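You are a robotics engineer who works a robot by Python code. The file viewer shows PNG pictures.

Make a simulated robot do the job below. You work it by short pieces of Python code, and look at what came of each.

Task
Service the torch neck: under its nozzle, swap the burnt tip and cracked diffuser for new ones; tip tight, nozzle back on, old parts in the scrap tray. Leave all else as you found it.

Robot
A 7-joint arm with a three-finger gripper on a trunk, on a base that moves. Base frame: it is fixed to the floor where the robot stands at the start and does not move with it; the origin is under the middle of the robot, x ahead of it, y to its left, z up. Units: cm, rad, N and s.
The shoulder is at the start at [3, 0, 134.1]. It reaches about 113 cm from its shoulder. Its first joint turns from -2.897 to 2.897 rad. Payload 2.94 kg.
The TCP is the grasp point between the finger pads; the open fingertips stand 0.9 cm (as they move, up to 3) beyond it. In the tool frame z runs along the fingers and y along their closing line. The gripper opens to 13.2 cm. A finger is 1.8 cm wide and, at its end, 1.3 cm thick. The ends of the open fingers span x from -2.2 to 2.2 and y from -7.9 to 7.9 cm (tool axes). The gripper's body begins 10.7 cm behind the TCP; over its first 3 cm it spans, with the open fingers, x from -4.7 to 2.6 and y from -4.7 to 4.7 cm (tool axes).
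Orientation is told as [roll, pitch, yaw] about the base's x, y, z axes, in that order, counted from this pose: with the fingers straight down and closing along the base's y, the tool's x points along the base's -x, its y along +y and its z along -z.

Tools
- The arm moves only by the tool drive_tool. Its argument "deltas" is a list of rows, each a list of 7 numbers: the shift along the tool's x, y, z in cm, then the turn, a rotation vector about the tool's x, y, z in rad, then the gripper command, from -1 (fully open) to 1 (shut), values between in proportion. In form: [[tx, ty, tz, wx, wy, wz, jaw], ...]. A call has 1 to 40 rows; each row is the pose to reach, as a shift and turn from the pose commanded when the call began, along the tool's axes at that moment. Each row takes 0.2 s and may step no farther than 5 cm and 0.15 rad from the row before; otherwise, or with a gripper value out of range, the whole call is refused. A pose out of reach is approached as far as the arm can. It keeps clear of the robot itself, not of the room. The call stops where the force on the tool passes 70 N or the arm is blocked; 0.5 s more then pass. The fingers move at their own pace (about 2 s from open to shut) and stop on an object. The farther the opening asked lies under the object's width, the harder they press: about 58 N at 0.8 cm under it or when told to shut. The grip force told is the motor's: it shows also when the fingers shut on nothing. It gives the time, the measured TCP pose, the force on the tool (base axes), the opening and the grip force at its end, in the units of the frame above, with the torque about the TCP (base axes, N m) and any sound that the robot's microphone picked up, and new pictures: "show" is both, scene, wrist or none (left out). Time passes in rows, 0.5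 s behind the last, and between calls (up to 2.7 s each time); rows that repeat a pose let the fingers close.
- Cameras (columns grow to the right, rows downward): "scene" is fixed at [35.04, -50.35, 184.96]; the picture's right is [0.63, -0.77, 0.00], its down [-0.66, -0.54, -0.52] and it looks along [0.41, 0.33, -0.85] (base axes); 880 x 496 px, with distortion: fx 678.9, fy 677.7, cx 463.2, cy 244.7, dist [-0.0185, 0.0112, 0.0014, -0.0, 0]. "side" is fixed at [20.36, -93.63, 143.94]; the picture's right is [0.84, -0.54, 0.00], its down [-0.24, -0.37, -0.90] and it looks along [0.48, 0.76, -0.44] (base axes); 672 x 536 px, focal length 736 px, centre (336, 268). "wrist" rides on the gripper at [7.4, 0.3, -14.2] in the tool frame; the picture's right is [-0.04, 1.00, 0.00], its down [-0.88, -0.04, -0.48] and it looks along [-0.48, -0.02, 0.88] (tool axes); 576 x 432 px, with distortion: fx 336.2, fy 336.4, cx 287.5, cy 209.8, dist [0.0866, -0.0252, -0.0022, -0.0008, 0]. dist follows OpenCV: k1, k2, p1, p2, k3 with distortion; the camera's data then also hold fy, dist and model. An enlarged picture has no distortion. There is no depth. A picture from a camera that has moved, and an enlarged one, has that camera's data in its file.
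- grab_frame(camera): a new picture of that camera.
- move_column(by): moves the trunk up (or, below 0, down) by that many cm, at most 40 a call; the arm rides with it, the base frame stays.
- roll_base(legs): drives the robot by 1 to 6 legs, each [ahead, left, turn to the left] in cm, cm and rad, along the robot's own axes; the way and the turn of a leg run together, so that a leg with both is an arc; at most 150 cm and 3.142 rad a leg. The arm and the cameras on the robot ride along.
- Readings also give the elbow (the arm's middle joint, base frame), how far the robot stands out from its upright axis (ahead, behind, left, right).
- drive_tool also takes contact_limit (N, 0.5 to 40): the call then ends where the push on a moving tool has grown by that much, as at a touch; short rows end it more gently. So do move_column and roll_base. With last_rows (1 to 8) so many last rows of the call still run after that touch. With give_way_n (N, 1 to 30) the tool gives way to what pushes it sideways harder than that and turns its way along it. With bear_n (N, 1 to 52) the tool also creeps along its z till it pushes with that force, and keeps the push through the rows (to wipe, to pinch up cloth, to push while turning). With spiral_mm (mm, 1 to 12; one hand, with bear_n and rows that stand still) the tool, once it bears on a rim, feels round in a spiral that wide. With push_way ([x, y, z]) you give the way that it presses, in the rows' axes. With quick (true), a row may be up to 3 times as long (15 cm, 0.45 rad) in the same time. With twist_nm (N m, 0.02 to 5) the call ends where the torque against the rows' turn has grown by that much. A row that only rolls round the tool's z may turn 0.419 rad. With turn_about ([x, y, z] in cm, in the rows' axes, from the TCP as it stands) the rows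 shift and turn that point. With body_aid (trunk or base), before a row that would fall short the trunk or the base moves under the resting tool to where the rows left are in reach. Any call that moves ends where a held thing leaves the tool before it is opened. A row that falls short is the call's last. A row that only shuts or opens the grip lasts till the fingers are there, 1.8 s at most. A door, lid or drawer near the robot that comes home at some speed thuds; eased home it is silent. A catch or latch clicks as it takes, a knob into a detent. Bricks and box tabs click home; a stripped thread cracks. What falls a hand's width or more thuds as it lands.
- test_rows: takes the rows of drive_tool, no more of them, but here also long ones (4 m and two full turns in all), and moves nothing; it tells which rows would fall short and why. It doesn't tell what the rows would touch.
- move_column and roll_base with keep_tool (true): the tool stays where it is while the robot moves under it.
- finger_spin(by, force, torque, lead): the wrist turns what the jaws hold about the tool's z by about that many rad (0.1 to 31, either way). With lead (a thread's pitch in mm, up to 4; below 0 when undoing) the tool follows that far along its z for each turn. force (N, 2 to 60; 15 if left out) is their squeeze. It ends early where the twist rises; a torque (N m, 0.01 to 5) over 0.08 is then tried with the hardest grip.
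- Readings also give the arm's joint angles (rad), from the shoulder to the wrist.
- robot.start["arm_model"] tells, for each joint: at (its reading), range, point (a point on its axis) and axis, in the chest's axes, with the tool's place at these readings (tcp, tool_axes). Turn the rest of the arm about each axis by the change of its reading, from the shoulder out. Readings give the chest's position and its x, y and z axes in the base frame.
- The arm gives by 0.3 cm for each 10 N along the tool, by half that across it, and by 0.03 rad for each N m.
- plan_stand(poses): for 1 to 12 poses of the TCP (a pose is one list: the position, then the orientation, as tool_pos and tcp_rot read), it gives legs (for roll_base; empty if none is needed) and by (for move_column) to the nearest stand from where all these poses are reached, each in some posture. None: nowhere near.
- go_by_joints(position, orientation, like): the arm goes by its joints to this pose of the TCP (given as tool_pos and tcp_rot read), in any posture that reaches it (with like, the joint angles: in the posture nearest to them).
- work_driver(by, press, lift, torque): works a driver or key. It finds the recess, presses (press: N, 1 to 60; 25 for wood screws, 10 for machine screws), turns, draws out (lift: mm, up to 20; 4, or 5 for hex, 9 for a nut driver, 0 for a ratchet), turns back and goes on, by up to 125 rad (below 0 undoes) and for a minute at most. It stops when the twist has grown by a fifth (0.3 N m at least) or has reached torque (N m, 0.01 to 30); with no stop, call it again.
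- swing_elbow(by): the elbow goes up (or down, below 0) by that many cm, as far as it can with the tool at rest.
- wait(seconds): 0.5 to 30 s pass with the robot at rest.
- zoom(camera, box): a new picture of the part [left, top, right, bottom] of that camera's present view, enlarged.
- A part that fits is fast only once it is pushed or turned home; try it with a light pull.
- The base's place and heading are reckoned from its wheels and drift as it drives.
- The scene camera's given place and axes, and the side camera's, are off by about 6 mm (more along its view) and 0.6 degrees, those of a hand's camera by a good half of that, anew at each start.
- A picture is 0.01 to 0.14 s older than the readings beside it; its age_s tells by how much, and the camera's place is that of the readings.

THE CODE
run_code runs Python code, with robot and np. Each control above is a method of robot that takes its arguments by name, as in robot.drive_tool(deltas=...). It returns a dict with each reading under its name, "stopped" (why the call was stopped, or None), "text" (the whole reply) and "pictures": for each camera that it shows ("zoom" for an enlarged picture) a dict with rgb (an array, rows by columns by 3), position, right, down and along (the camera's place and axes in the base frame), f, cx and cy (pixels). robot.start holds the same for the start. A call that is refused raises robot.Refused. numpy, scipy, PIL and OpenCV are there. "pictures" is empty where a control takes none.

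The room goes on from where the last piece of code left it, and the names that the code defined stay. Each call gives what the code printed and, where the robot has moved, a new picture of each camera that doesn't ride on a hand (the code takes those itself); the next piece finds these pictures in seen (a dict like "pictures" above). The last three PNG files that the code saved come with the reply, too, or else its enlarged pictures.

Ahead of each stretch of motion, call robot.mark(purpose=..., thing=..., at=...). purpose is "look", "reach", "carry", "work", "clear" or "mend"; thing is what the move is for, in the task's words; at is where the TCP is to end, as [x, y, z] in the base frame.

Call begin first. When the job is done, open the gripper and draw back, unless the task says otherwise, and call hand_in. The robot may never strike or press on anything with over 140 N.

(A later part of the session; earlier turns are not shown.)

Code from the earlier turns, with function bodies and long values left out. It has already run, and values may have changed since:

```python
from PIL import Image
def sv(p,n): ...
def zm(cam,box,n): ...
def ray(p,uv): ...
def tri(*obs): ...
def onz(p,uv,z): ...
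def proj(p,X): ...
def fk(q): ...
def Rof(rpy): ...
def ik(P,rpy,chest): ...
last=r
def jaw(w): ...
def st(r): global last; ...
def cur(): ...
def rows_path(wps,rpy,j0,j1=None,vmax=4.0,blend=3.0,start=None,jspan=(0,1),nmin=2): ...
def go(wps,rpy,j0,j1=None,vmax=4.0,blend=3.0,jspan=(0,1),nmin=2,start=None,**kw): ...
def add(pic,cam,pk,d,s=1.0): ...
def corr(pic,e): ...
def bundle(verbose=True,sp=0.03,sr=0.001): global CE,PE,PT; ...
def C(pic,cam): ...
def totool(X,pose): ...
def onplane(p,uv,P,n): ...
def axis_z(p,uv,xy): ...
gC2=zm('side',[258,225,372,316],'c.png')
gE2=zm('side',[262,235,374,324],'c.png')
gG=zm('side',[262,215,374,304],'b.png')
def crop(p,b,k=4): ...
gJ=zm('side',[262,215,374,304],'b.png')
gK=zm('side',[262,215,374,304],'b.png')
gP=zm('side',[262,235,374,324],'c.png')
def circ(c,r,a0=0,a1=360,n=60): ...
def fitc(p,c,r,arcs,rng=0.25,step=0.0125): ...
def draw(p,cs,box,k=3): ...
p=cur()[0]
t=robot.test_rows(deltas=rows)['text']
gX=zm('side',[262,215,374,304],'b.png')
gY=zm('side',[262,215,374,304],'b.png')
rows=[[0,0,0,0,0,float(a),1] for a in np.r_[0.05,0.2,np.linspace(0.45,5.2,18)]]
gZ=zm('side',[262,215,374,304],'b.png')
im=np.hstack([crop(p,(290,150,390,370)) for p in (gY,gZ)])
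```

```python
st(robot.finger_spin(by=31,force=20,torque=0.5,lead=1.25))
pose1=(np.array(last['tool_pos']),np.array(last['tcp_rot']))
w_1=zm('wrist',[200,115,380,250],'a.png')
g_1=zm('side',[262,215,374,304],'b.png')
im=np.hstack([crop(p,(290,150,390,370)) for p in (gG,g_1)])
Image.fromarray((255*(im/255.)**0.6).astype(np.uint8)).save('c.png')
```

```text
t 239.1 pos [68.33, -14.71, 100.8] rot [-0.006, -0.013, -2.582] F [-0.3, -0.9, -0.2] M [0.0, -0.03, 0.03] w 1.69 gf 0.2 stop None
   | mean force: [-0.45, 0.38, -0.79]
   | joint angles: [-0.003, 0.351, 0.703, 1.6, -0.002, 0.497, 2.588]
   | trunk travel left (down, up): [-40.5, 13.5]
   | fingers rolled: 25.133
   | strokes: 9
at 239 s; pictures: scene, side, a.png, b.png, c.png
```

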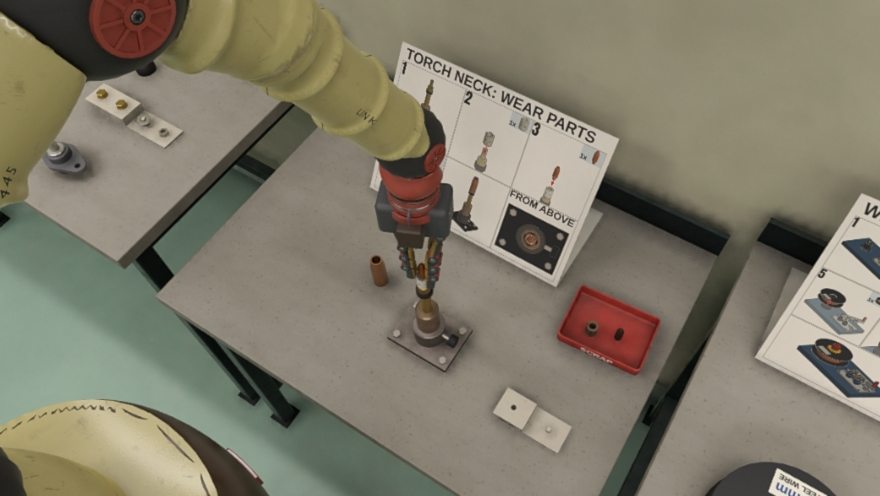

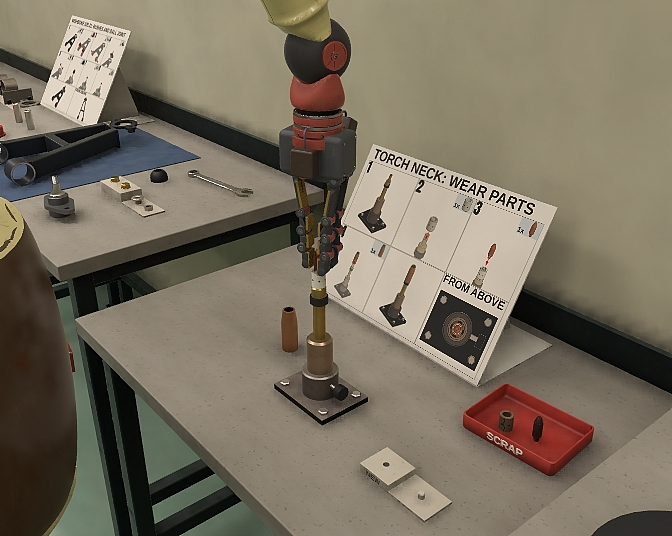

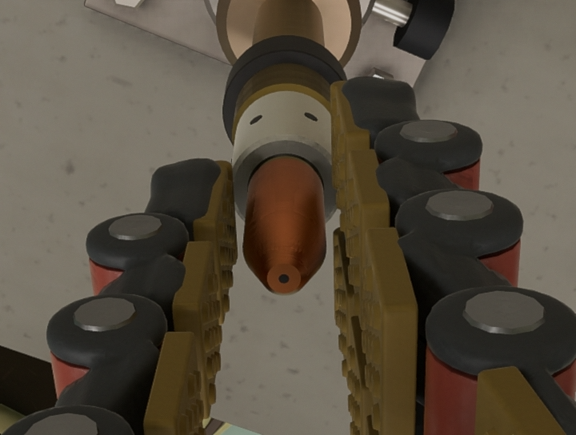

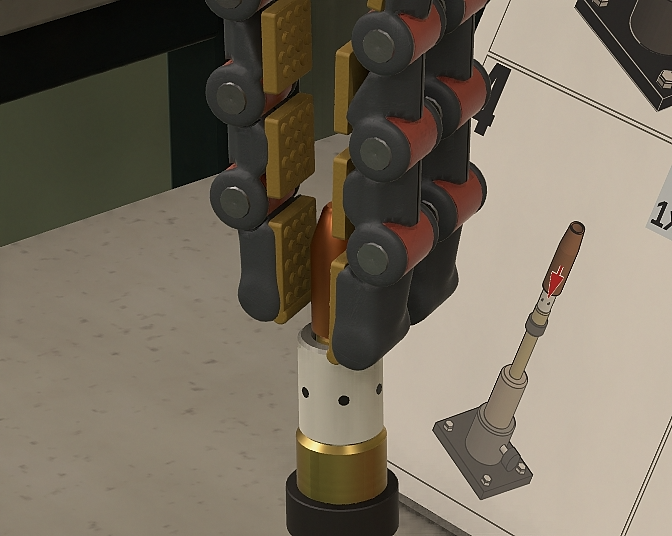

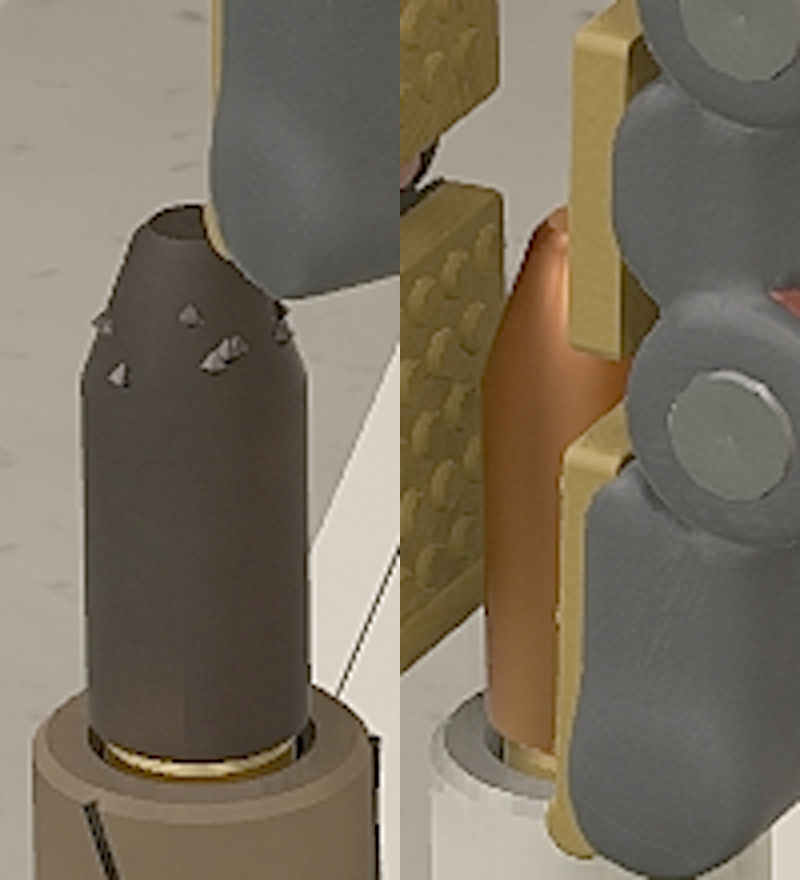

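```python
st(robot.finger_spin(by=9,force=20,torque=0.5,lead=1.25))
pose2=(np.array(last['tool_pos']),np.array(last['tcp_rot']))
w_2=zm('wrist',[200,115,380,250],'a.png')
g_2=zm('side',[262,215,374,304],'b.png')
im=np.hstack([crop(p,(290,150,390,370)) for p in (gG,g_2)])
Image.fromarray((255*(im/255.)**0.6).astype(np.uint8)).save('c.png')
```

```text
t 260.4 pos [68.33, -14.77, 100.65] rot [-0.008, 0.007, -0.602] F [-1.2, 0.5, -0.1] M [0.01, 0.01, 0.03] w 1.75 gf 0.1 stop it turns too hard, or the strokes slip, at about 0.29 N m
   | mean force: [-0.43, -0.47, -0.63]
   | joint angles: [-0.005, 0.353, 0.705, 1.604, -0.002, 0.487, 0.609]
   | trunk travel left (down, up): [-40.5, 13.5]
   | fingers rolled: 1.047
   | strokes: 4
   | stopped: it turns too hard, or the strokes slip, at about 0.29 N m
at 260 s; pictures: scene, side, a.png, b.png, c.png
```

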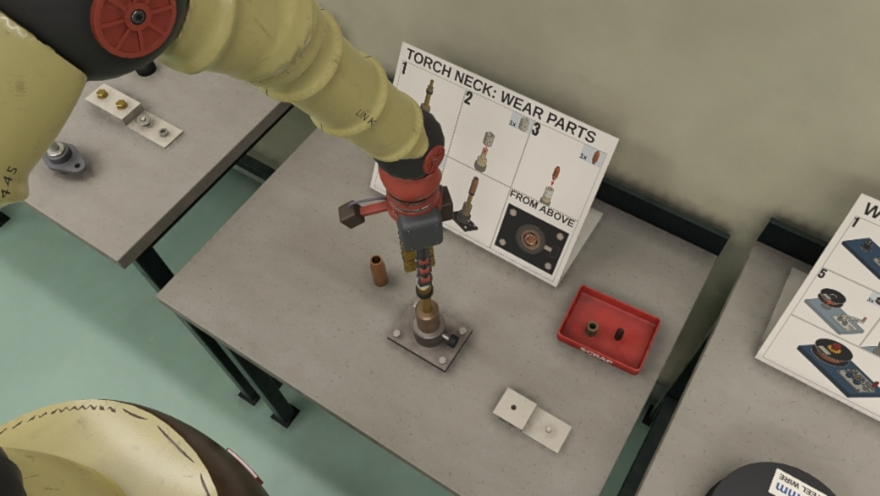

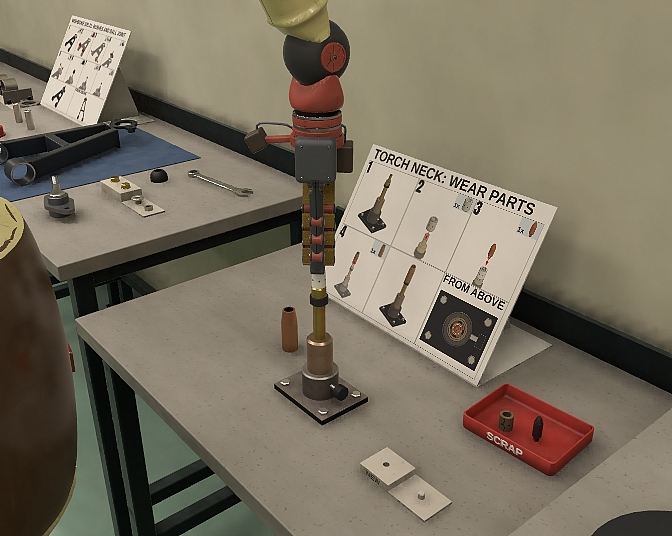

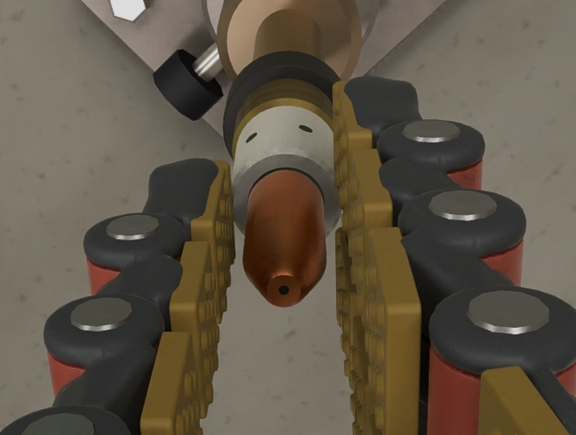

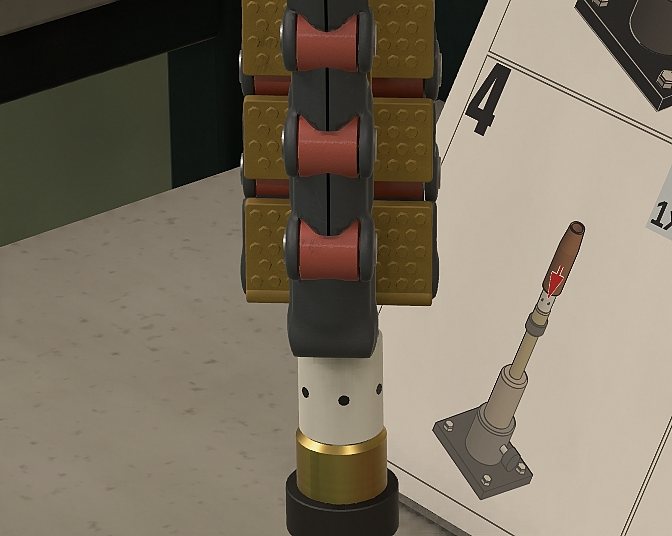

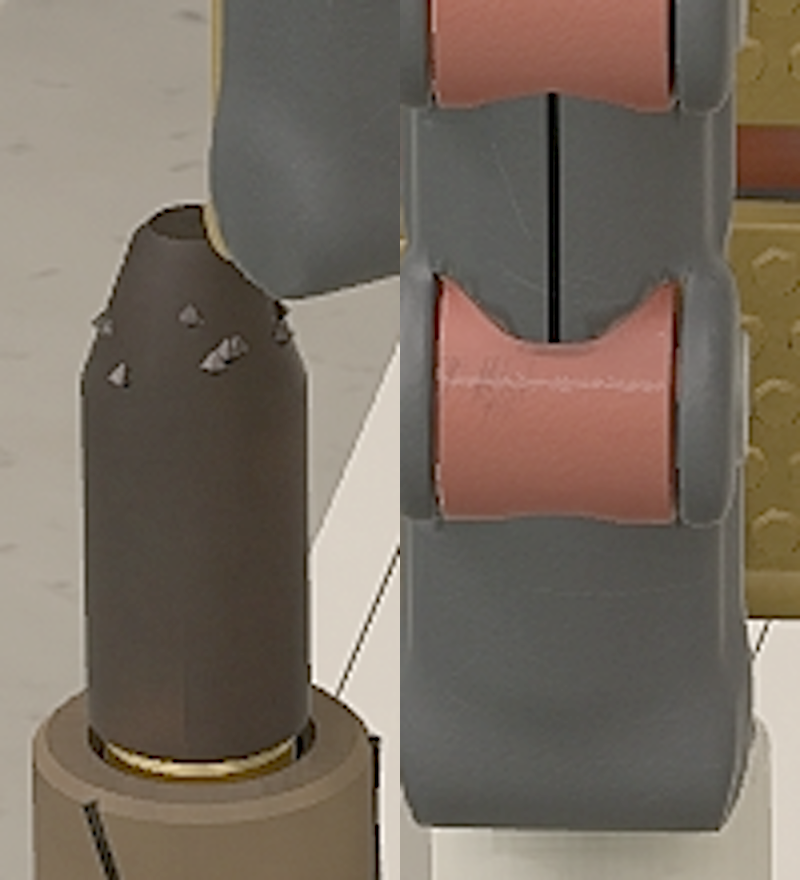

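```python
robot.mark(purpose='reach',thing='nozzle',at=[70.85,-0.62,81.4])
p=cur()[0]
go([[p[0],p[1],108],[70.85,-0.62,106],[70.85,-0.62,87.3]],[0,0,0],jaw(2.2),jaw(4.4),blend=4,jspan=(0,0.25))
pose3=(np.array(last['tool_pos']),np.array(last['tcp_rot']))
w_3=zm('wrist',[200,115,380,250],'a.png')
g_3=zm('side',[262,235,374,324],'b.png')
im=np.hstack([crop(p,(290,70,390,260)) for p in (gE2,g_3)])
Image.fromarray((255*(im/255.)**0.6).astype(np.uint8)).save('c.png')
```

```text
t 263.4 pos [70.99, -0.43, 87.33] rot [0.002, -0.005, 0.0] F [0.3, 0.3, 0.4] M [-0.03, -0.01, -0.02] w 4.35 gf 0.0 stop None
   | joint angles: [-0.257, 0.675, 0.721, 1.358, 0.005, 0.377, 0.253]
   | joints allow a turn about the tool's z of: [2.618, -3.142]
   | trunk travel left (down, up): [-40.5, 13.5]
at 263 s; pictures: scene, side, a.png, b.png, c.png
```

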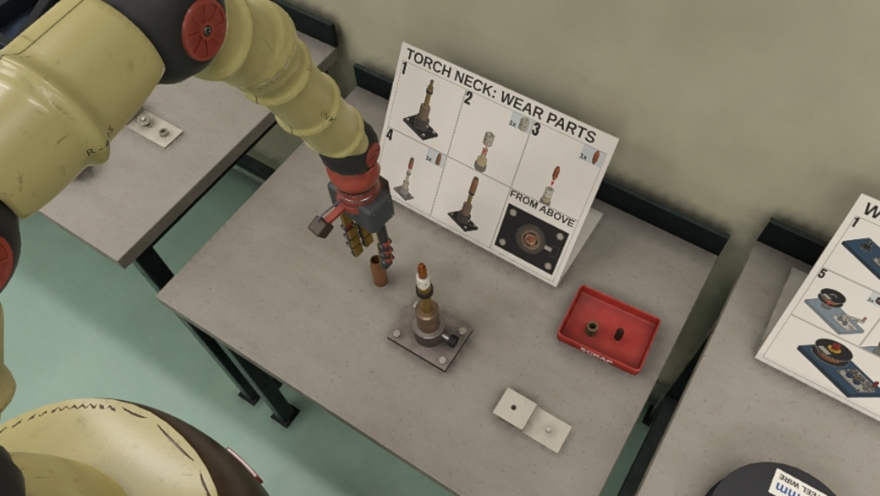

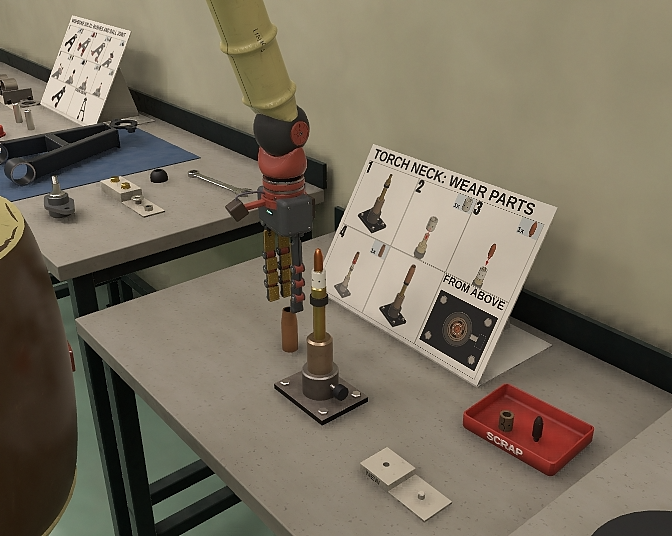

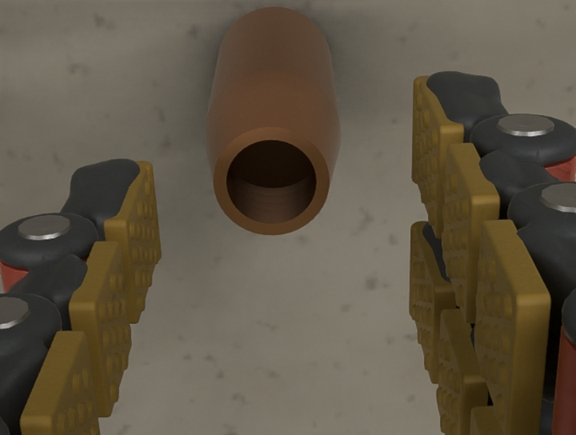

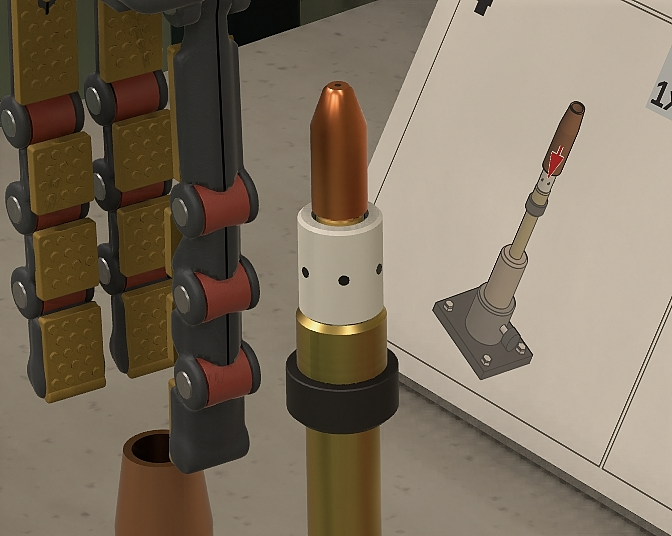

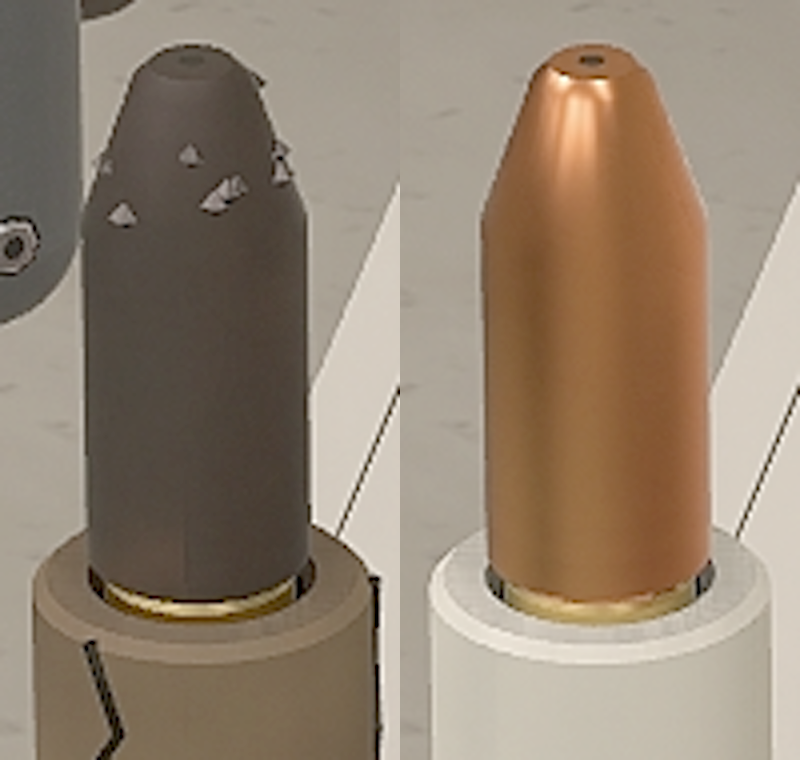

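```python
X,e=tri((C(w_3,'wrist'),(271.5,181)),(C(gP,'side'),(161,447)));print(X,e,totool(X,pose3))
go([[X[0],X[1],81.3]],[0,0,0],jaw(4.4),jaw(3.8),vmax=2.0)
w_4a=zm('wrist',[170,100,410,310],'c.png')
st(robot.drive_tool(deltas=[[0,0,0,0,0,0,1]]))
pose4=(np.array(last['tool_pos']),np.array(last['tcp_rot']))
w_4=zm('wrist',[170,100,410,310],'a.png')
g_4=zm('side',[235,280,347,369],'b.png')
```

```text
[70.952 -0.464 83.302] [0.01, 0.01] [ 0.058 -0.042  4.028]
t 264.8 pos [70.93, -0.51, 81.28] rot [-0.003, 0.006, -0.001] F [-0.1, 0.2, 0.2] M [0.04, 0.03, -0.03] w 3.78 gf 0.0 stop None
   | joint angles: [-0.255, 0.808, 0.728, 1.269, 0.0, 0.335, 0.258]
   | joints allow a turn about the tool's z of: [2.618, -3.142]
   | trunk travel left (down, up): [-40.5, 13.5]
t 266.2 pos [70.78, -0.55, 81.27] rot [-0.005, 0.006, -0.001] F [0.8, 0.0, 0.4] M [-0.01, -0.01, 0.01] w 2.66 gf 49.0 stop None
   | mean force: [-0.16, -0.23, 0.18]
   | joint angles: [-0.257, 0.81, 0.726, 1.267, -0.002, 0.339, 0.26]
   | joints allow a turn about the tool's z of: [2.618, -3.142]
   | trunk travel left (down, up): [-40.5, 13.5]
at 266 s; pictures: scene, side, c.png, a.png, b.png
```

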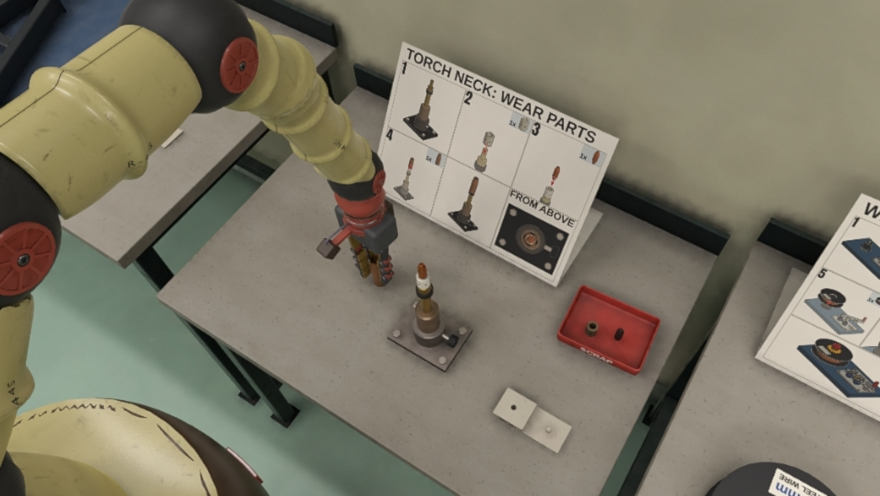

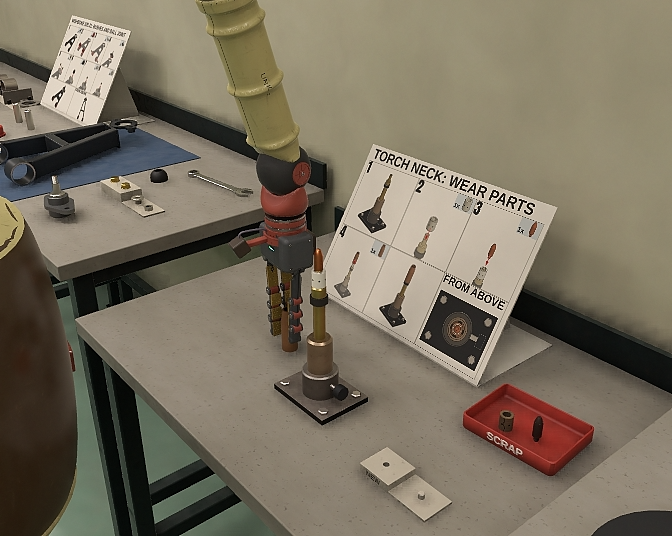

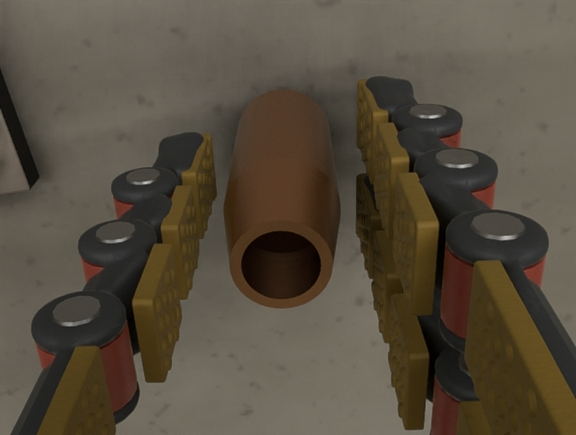

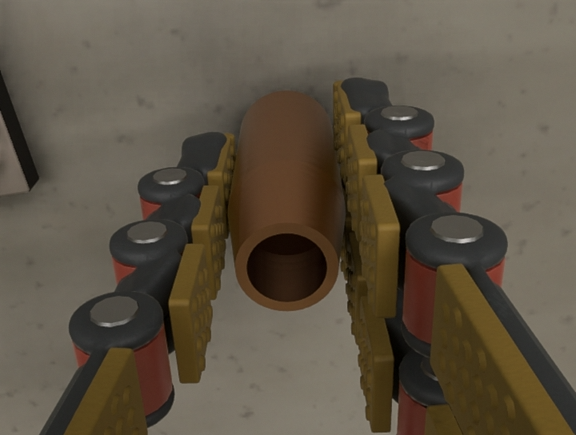

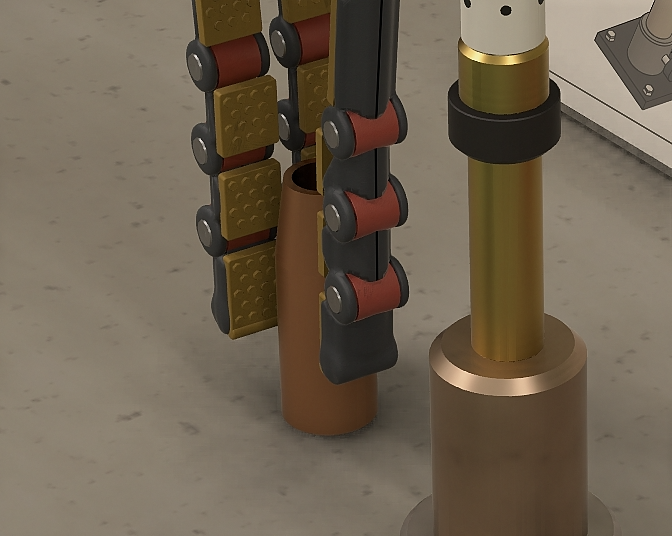

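```python
robot.mark(purpose='carry',thing='nozzle',at=[68.38,-14.63,98.7])
p=cur()[0]
go([[p[0],p[1],104],[69,-10,109.5],[68.38,-14.63,109.5],[68.38,-14.63,104.6]],[0,0,0],1,blend=7,vmax=3.5)
pose5=(np.array(last['tool_pos']),np.array(last['tcp_rot']))
w_5=zm('wrist',[200,85,380,220],'a.png')
g_5=zm('side',[262,215,374,304],'b.png')
s_5=zm('scene',[350,235,497,318],'c.png')
```

```text
t 269.8 pos [68.34, -14.78, 104.59] rot [0.001, -0.003, 0.0] F [-0.2, -0.1, -1.4] M [0.04, 0.04, 0.03] w 2.66 gf 57.8 stop None
   | joint angles: [0.002, 0.281, 0.682, 1.637, 0.007, 0.532, -0.005]
   | joints allow a turn about the tool's z of: [2.967, -2.967]
   | trunk travel left (down, up): [-40.5, 13.5]
at 270 s; pictures: scene, side, a.png, b.png, c.png
```

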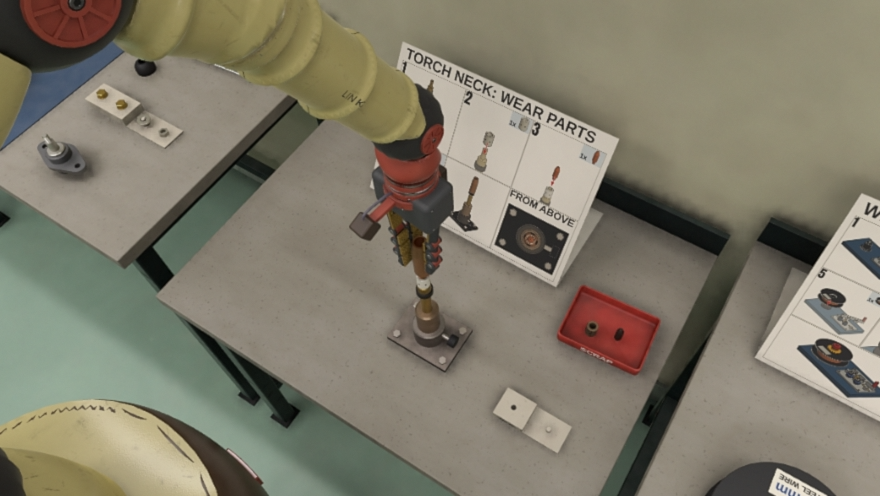

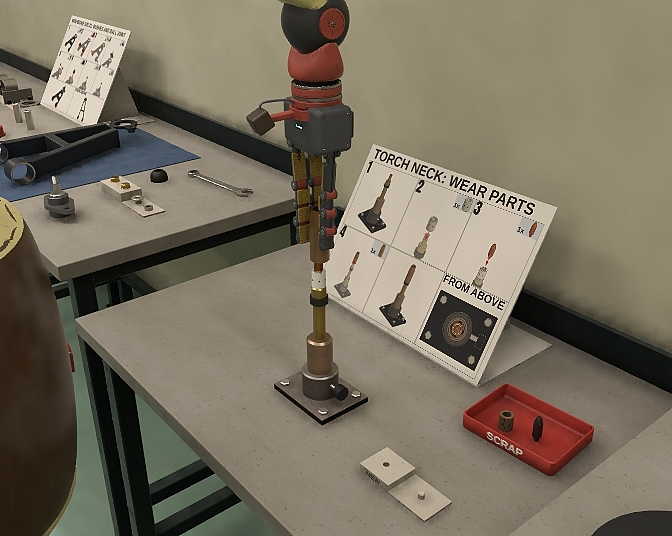

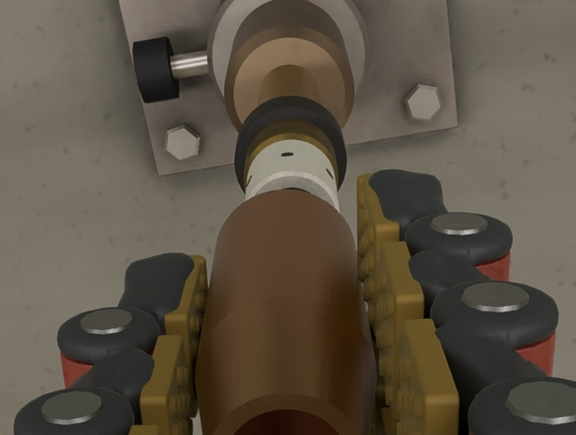

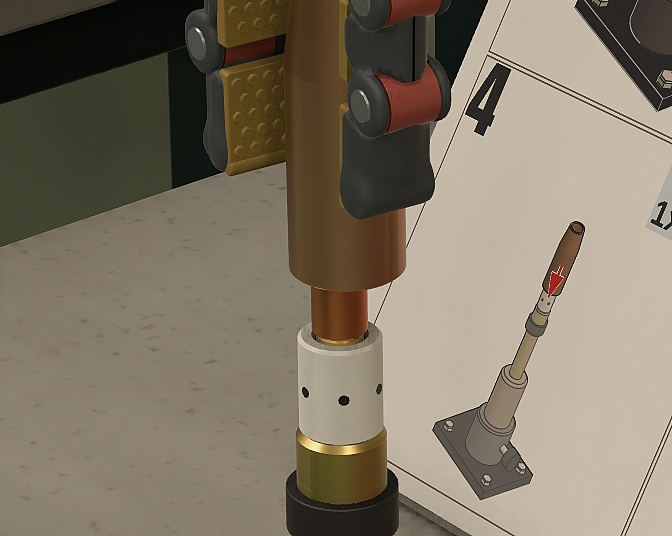

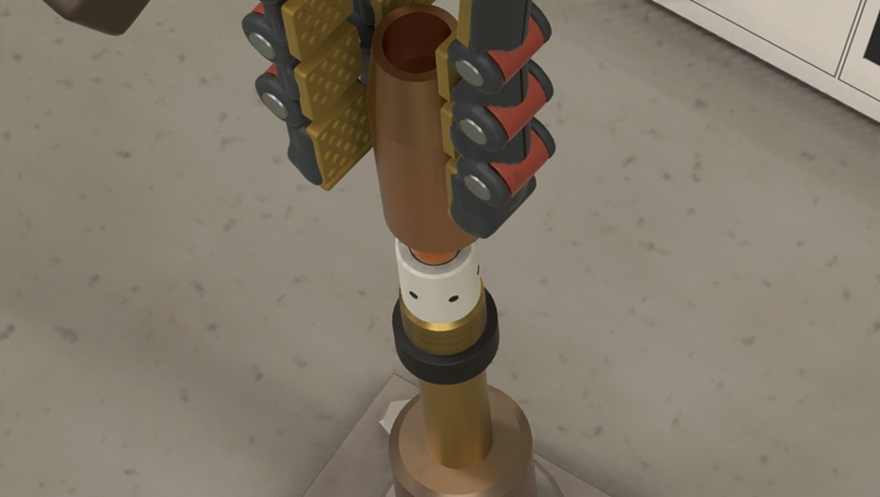

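```python
rows=[[0.1,0.07,0.35,0,0,0,1]]+[[0.19,0.125,float(d),0,0,0,1] for d in np.r_[0.8,1.2,np.arange(1.5,6.1,0.3)]]
st(robot.drive_tool(deltas=rows,contact_limit=6))
pose6=(np.array(last['tool_pos']),np.array(last['tcp_rot']))
w_6=zm('wrist',[200,85,380,220],'a.png')
g_6=zm('side',[258,225,372,316],'b.png')
```

```text
t 273.8 pos [68.21, -14.64, 99.6] rot [-0.003, -0.001, 0.0] F [0.1, -2.2, -5.1] M [-0.05, 0.01, 0.04] w 2.66 gf 57.8 stop stopped in row 18: the force on the tool changed by as much as was asked; the commanded pose now lies on the row's line, as far along as the tool got
   | joint angles: [-0.005, 0.36, 0.721, 1.602, -0.007, 0.452, 0.012]
   | joints allow a turn about the tool's z of: [2.967, -2.967]
   | trunk travel left (down, up): [-40.5, 13.5]
   | stopped in row 18: the force on the tool changed by as much as was asked; the commanded pose now lies on the row's line, as far along as the tool got
at 274 s; pictures: scene, side, a.png, b.png
```

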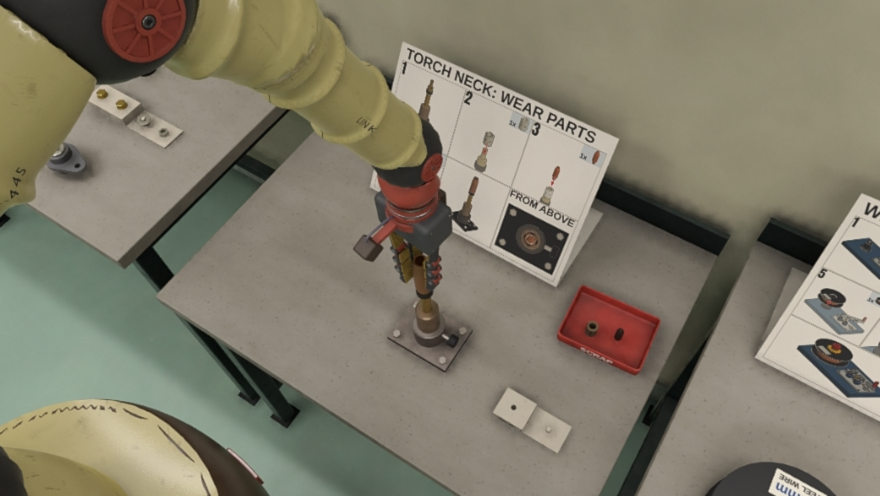

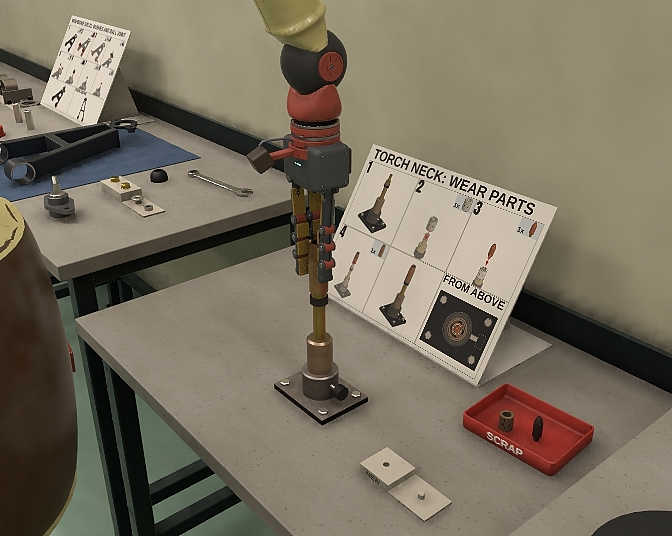

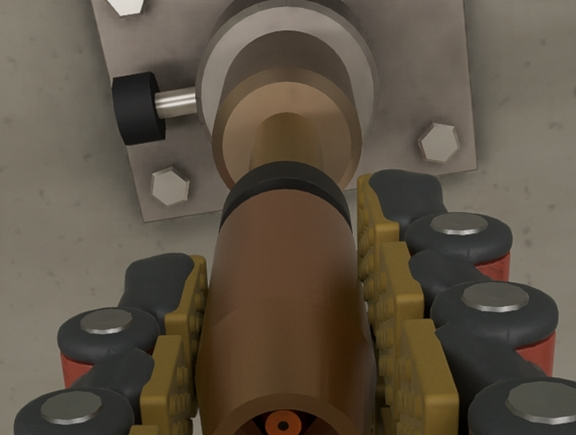

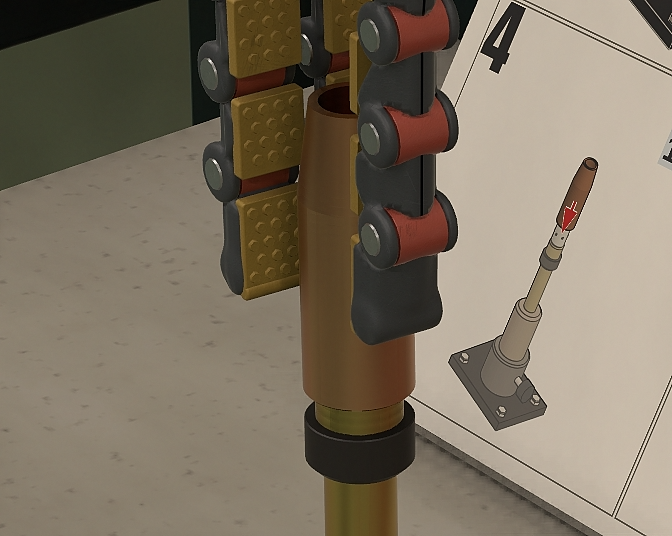

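```python
robot.mark(purpose='work',thing='nozzle',at=[68.25,-14.64,98.7])
rows=[[0,-0.02,float(d),0,0,0,1] for d in np.arange(0.25,2.3,0.2)]
st(robot.drive_tool(deltas=rows,contact_limit=36))
pose7=(np.array(last['tool_pos']),np.array(last['tcp_rot']))
w_7=zm('wrist',[170,100,410,310],'a.png')
g_7=zm('side',[258,225,372,316],'b.png')
im=np.hstack([crop(p,(285,100,430,500),2) for p in (gC2,g_7)])
Image.fromarray((255*(im/255.)**0.6).astype(np.uint8)).save('c.png')
```

```text
t 276.4 pos [68.25, -14.68, 98.7] rot [0.006, -0.001, 0.002] F [-7.7, -1.6, 29.7] M [-0.08, 0.28, 0.02] w 2.66 gf 58.3 stop None
   | joint angles: [0.0, 0.393, 0.721, 1.576, 0.014, 0.454, -0.012]
   | joints allow a turn about the tool's z of: [2.967, -2.967]
   | trunk travel left (down, up): [-40.5, 13.5]
   | heard: snap
at 276 s; pictures: scene, side, a.png, b.png, c.png
```

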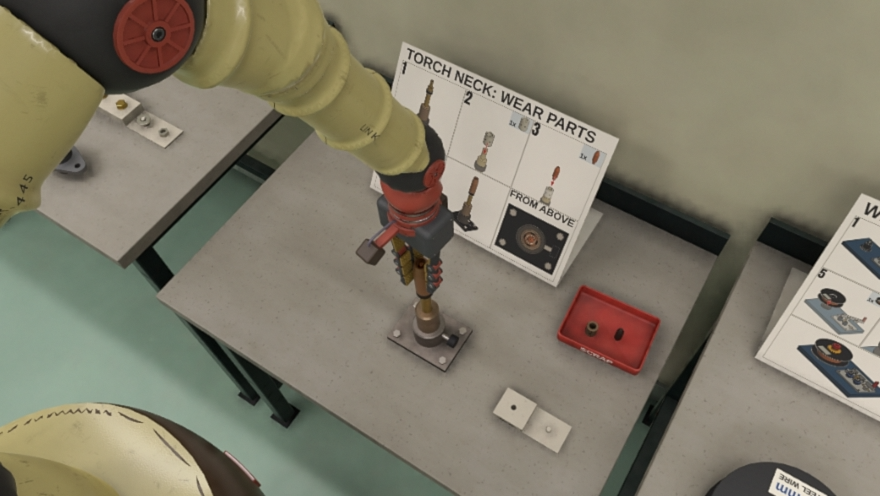

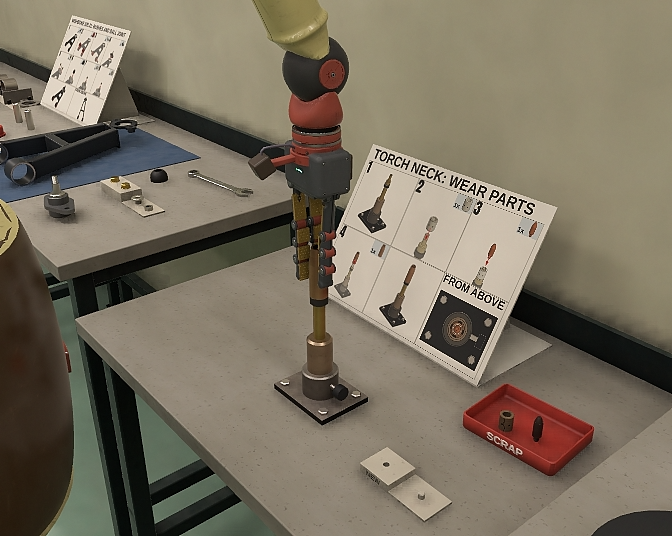

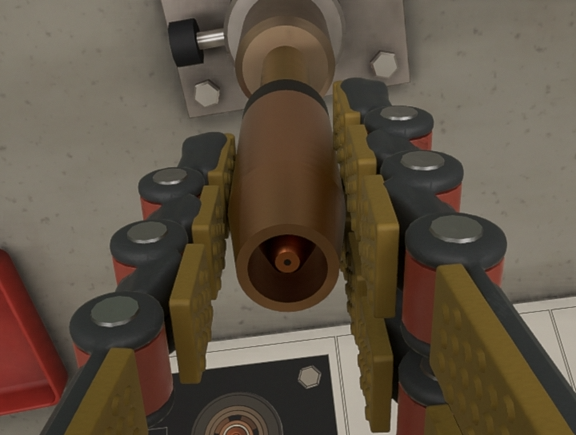

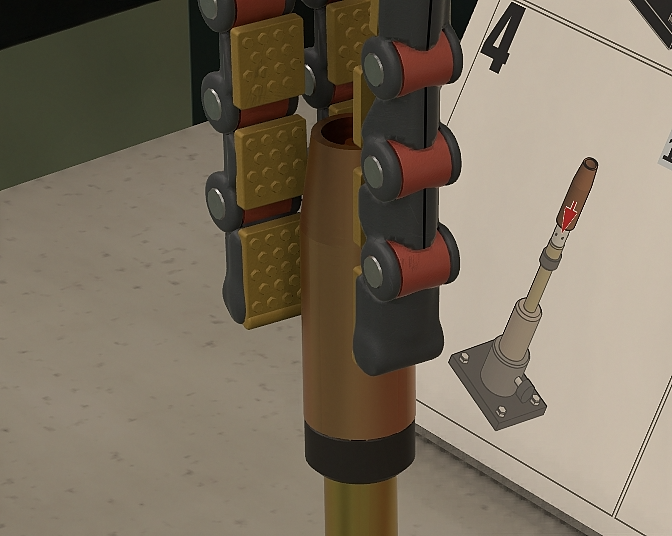

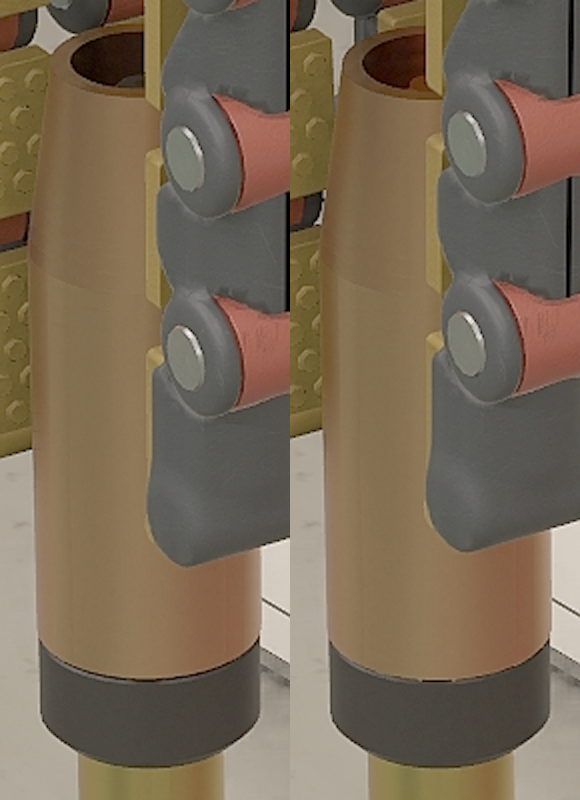

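```python
rows=[[0,0,-d,0,0,0,1] for d in (0.3,0.7,1.0,1.2,1.3,1.3)]
st(robot.drive_tool(deltas=rows))
g_8=zm('side',[258,225,372,316],'b.png')
im=np.hstack([crop(p,(285,100,430,500),2) for p in (gC2,g_7,g_8)])
Image.fromarray((255*(im/255.)**0.6).astype(np.uint8)).save('c.png')
```

```text
t 277.6 pos [68.25, -14.68, 98.7] rot [0.006, -0.001, 0.002] F [-2.3, -1.9, 1.9] M [-0.03, 0.09, 0.06] w 2.66 gf 58.5 stop None
   | joint angles: [0.0, 0.377, 0.724, 1.59, 0.016, 0.445, -0.012]
   | joints allow a turn about the tool's z of: [2.967, -2.967]
   | trunk travel left (down, up): [-40.5, 13.5]
at 278 s; pictures: scene, side, b.png, c.png
```

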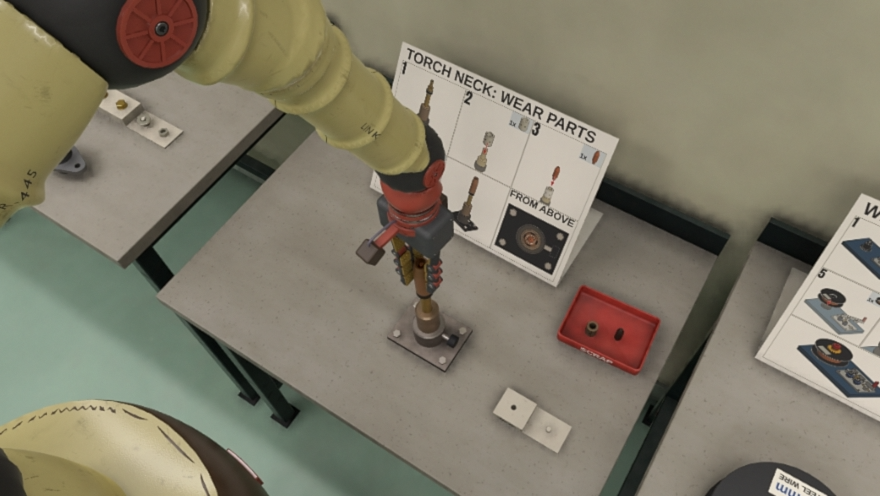

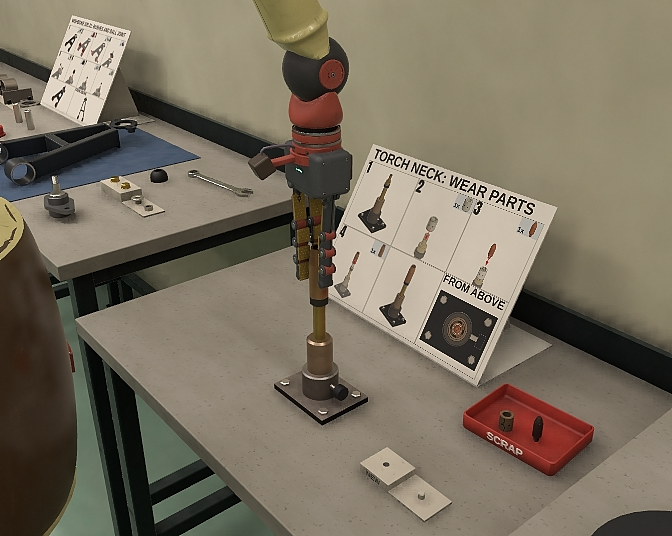

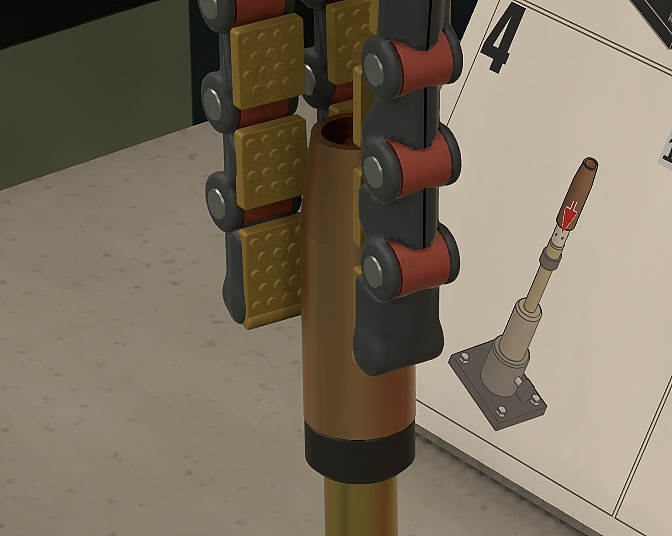

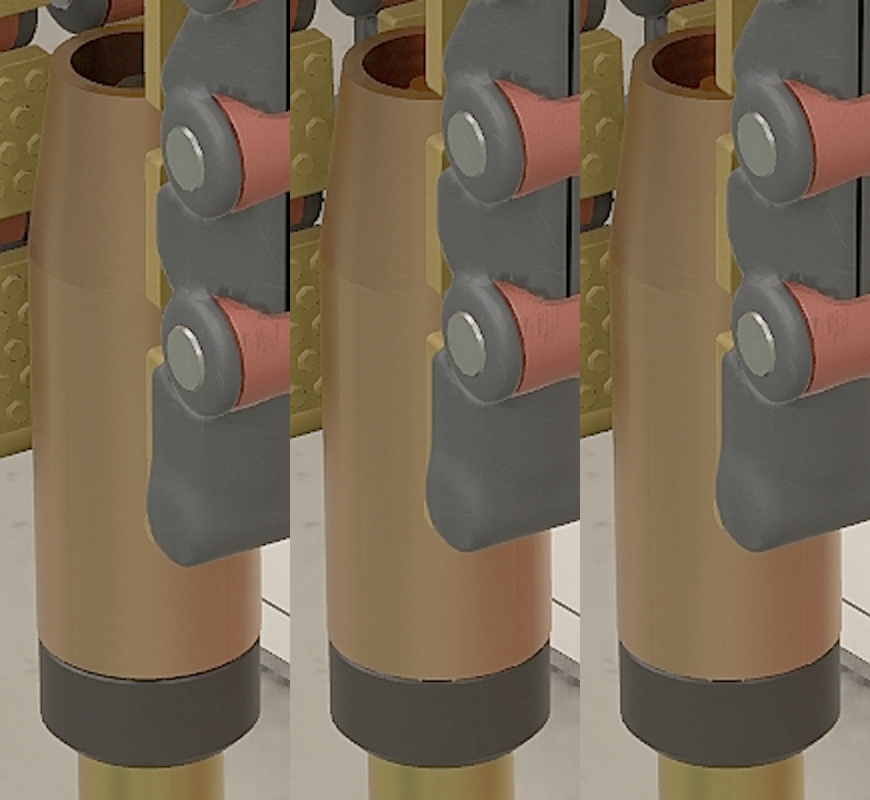

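```python
st(robot.drive_tool(deltas=[[0.04,0,-d,0,0,0,1] for d in (0.15,0.28)]))
g_9=zm('side',[258,225,372,316],'b.png')
im=np.hstack([crop(p,(285,100,430,500),2) for p in (gC2,g_7,g_9)])
Image.fromarray((255*(im/255.)**0.6).astype(np.uint8)).save('c.png')
```

```text
t 278.2 pos [68.24, -14.68, 98.7] rot [0.006, -0.002, 0.0] F [0.6, -2.1, -6.7] M [-0.12, -0.01, 0.04] w 2.66 gf 58.0 stop None
   | joint angles: [0.0, 0.374, 0.726, 1.595, 0.014, 0.442, -0.012]
   | joints allow a turn about the tool's z of: [2.967, -2.967]
   | trunk travel left (down, up): [-40.5, 13.5]
at 278 s; pictures: scene, side, b.png, c.png
```

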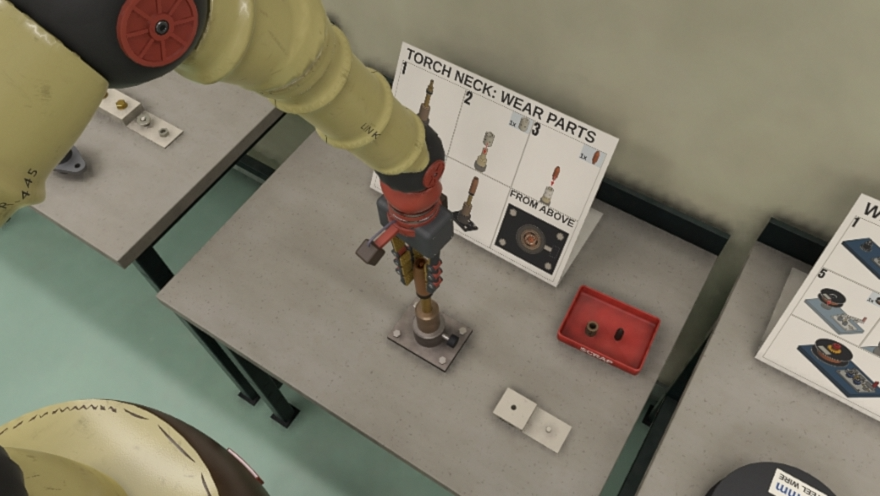

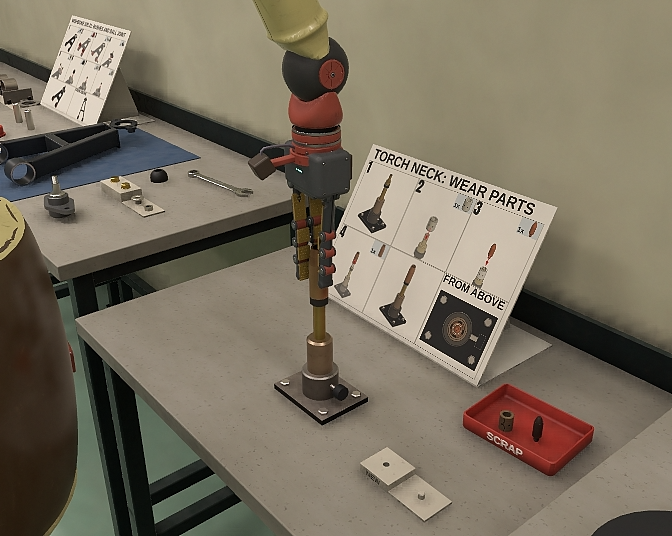

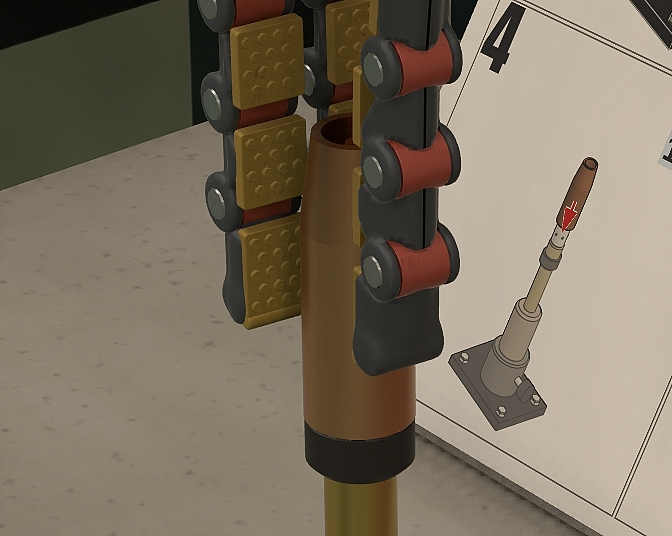

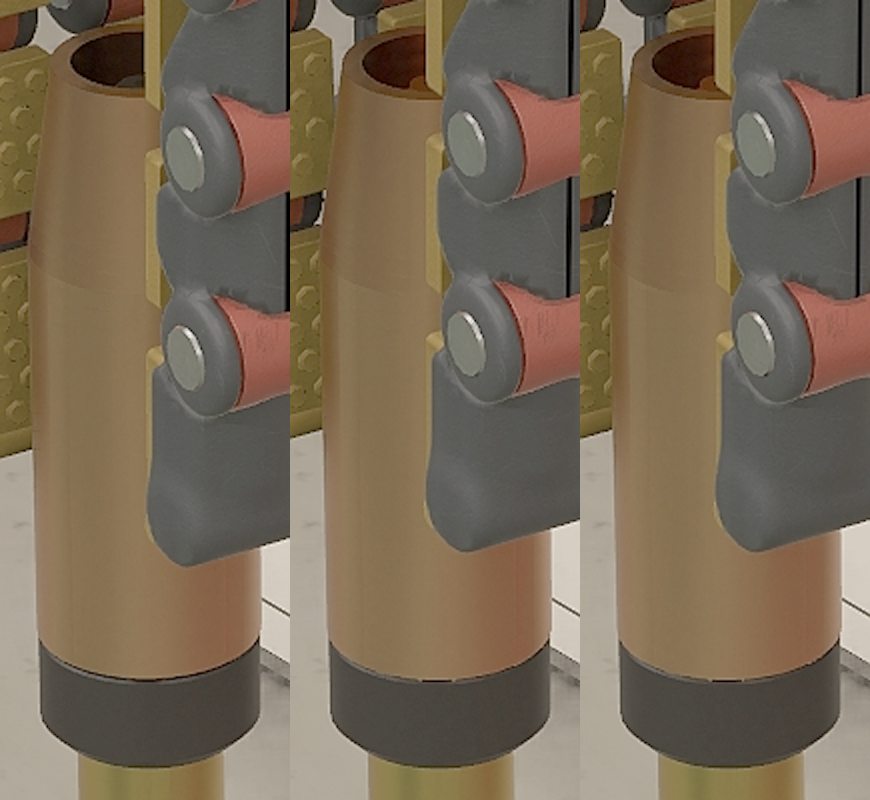

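```python
robot.mark(purpose='clear',thing='nozzle',at=[61,-15,119])
st(robot.drive_tool(deltas=[[0,0,0,0,0,0,jaw(4.5)]]))
p=cur()[0]
go([[p[0],p[1],112],[61,-15,119]],[0,0,0],jaw(4.5),-1,blend=5,vmax=3.5)
f1=zm('side',[260,230,400,430],'a.png')
f2=zm('side',[455,370,605,490],'b.png')
f3=robot.grab_frame(camera='wrist')['pictures']['wrist']; sv(f3,'c.png')
```

```text
t 280.1 pos [68.27, -14.66, 98.65] rot [0.006, -0.002, 0.0] F [0.2, 0.4, 0.7] M [0.02, 0.0, 0.03] w 4.54 gf 0.0 stop None
   | mean force: [-0.54, -0.25, -0.13]
   | joint angles: [0.0, 0.377, 0.724, 1.59, 0.014, 0.442, -0.01]
   | joints allow a turn about the tool's z of: [2.967, -2.967]
   | trunk travel left (down, up): [-40.5, 13.5]
t 282.1 pos [60.85, -14.78, 119.39] rot [-0.001, -0.001, 0.003] F [-0.4, -0.8, 0.8] M [0.02, 0.0, 0.01] w 13.19 gf 0.1 stop None
   | joint angles: [-0.002, -0.068, 0.588, 1.869, -0.002, 0.747, 0.002]
   | joints allow a turn about the tool's z of: [2.967, -2.967]
   | trunk travel left (down, up): [-40.5, 13.5]
at 282 s; pictures: scene, side, a.png, b.png, c.png
```

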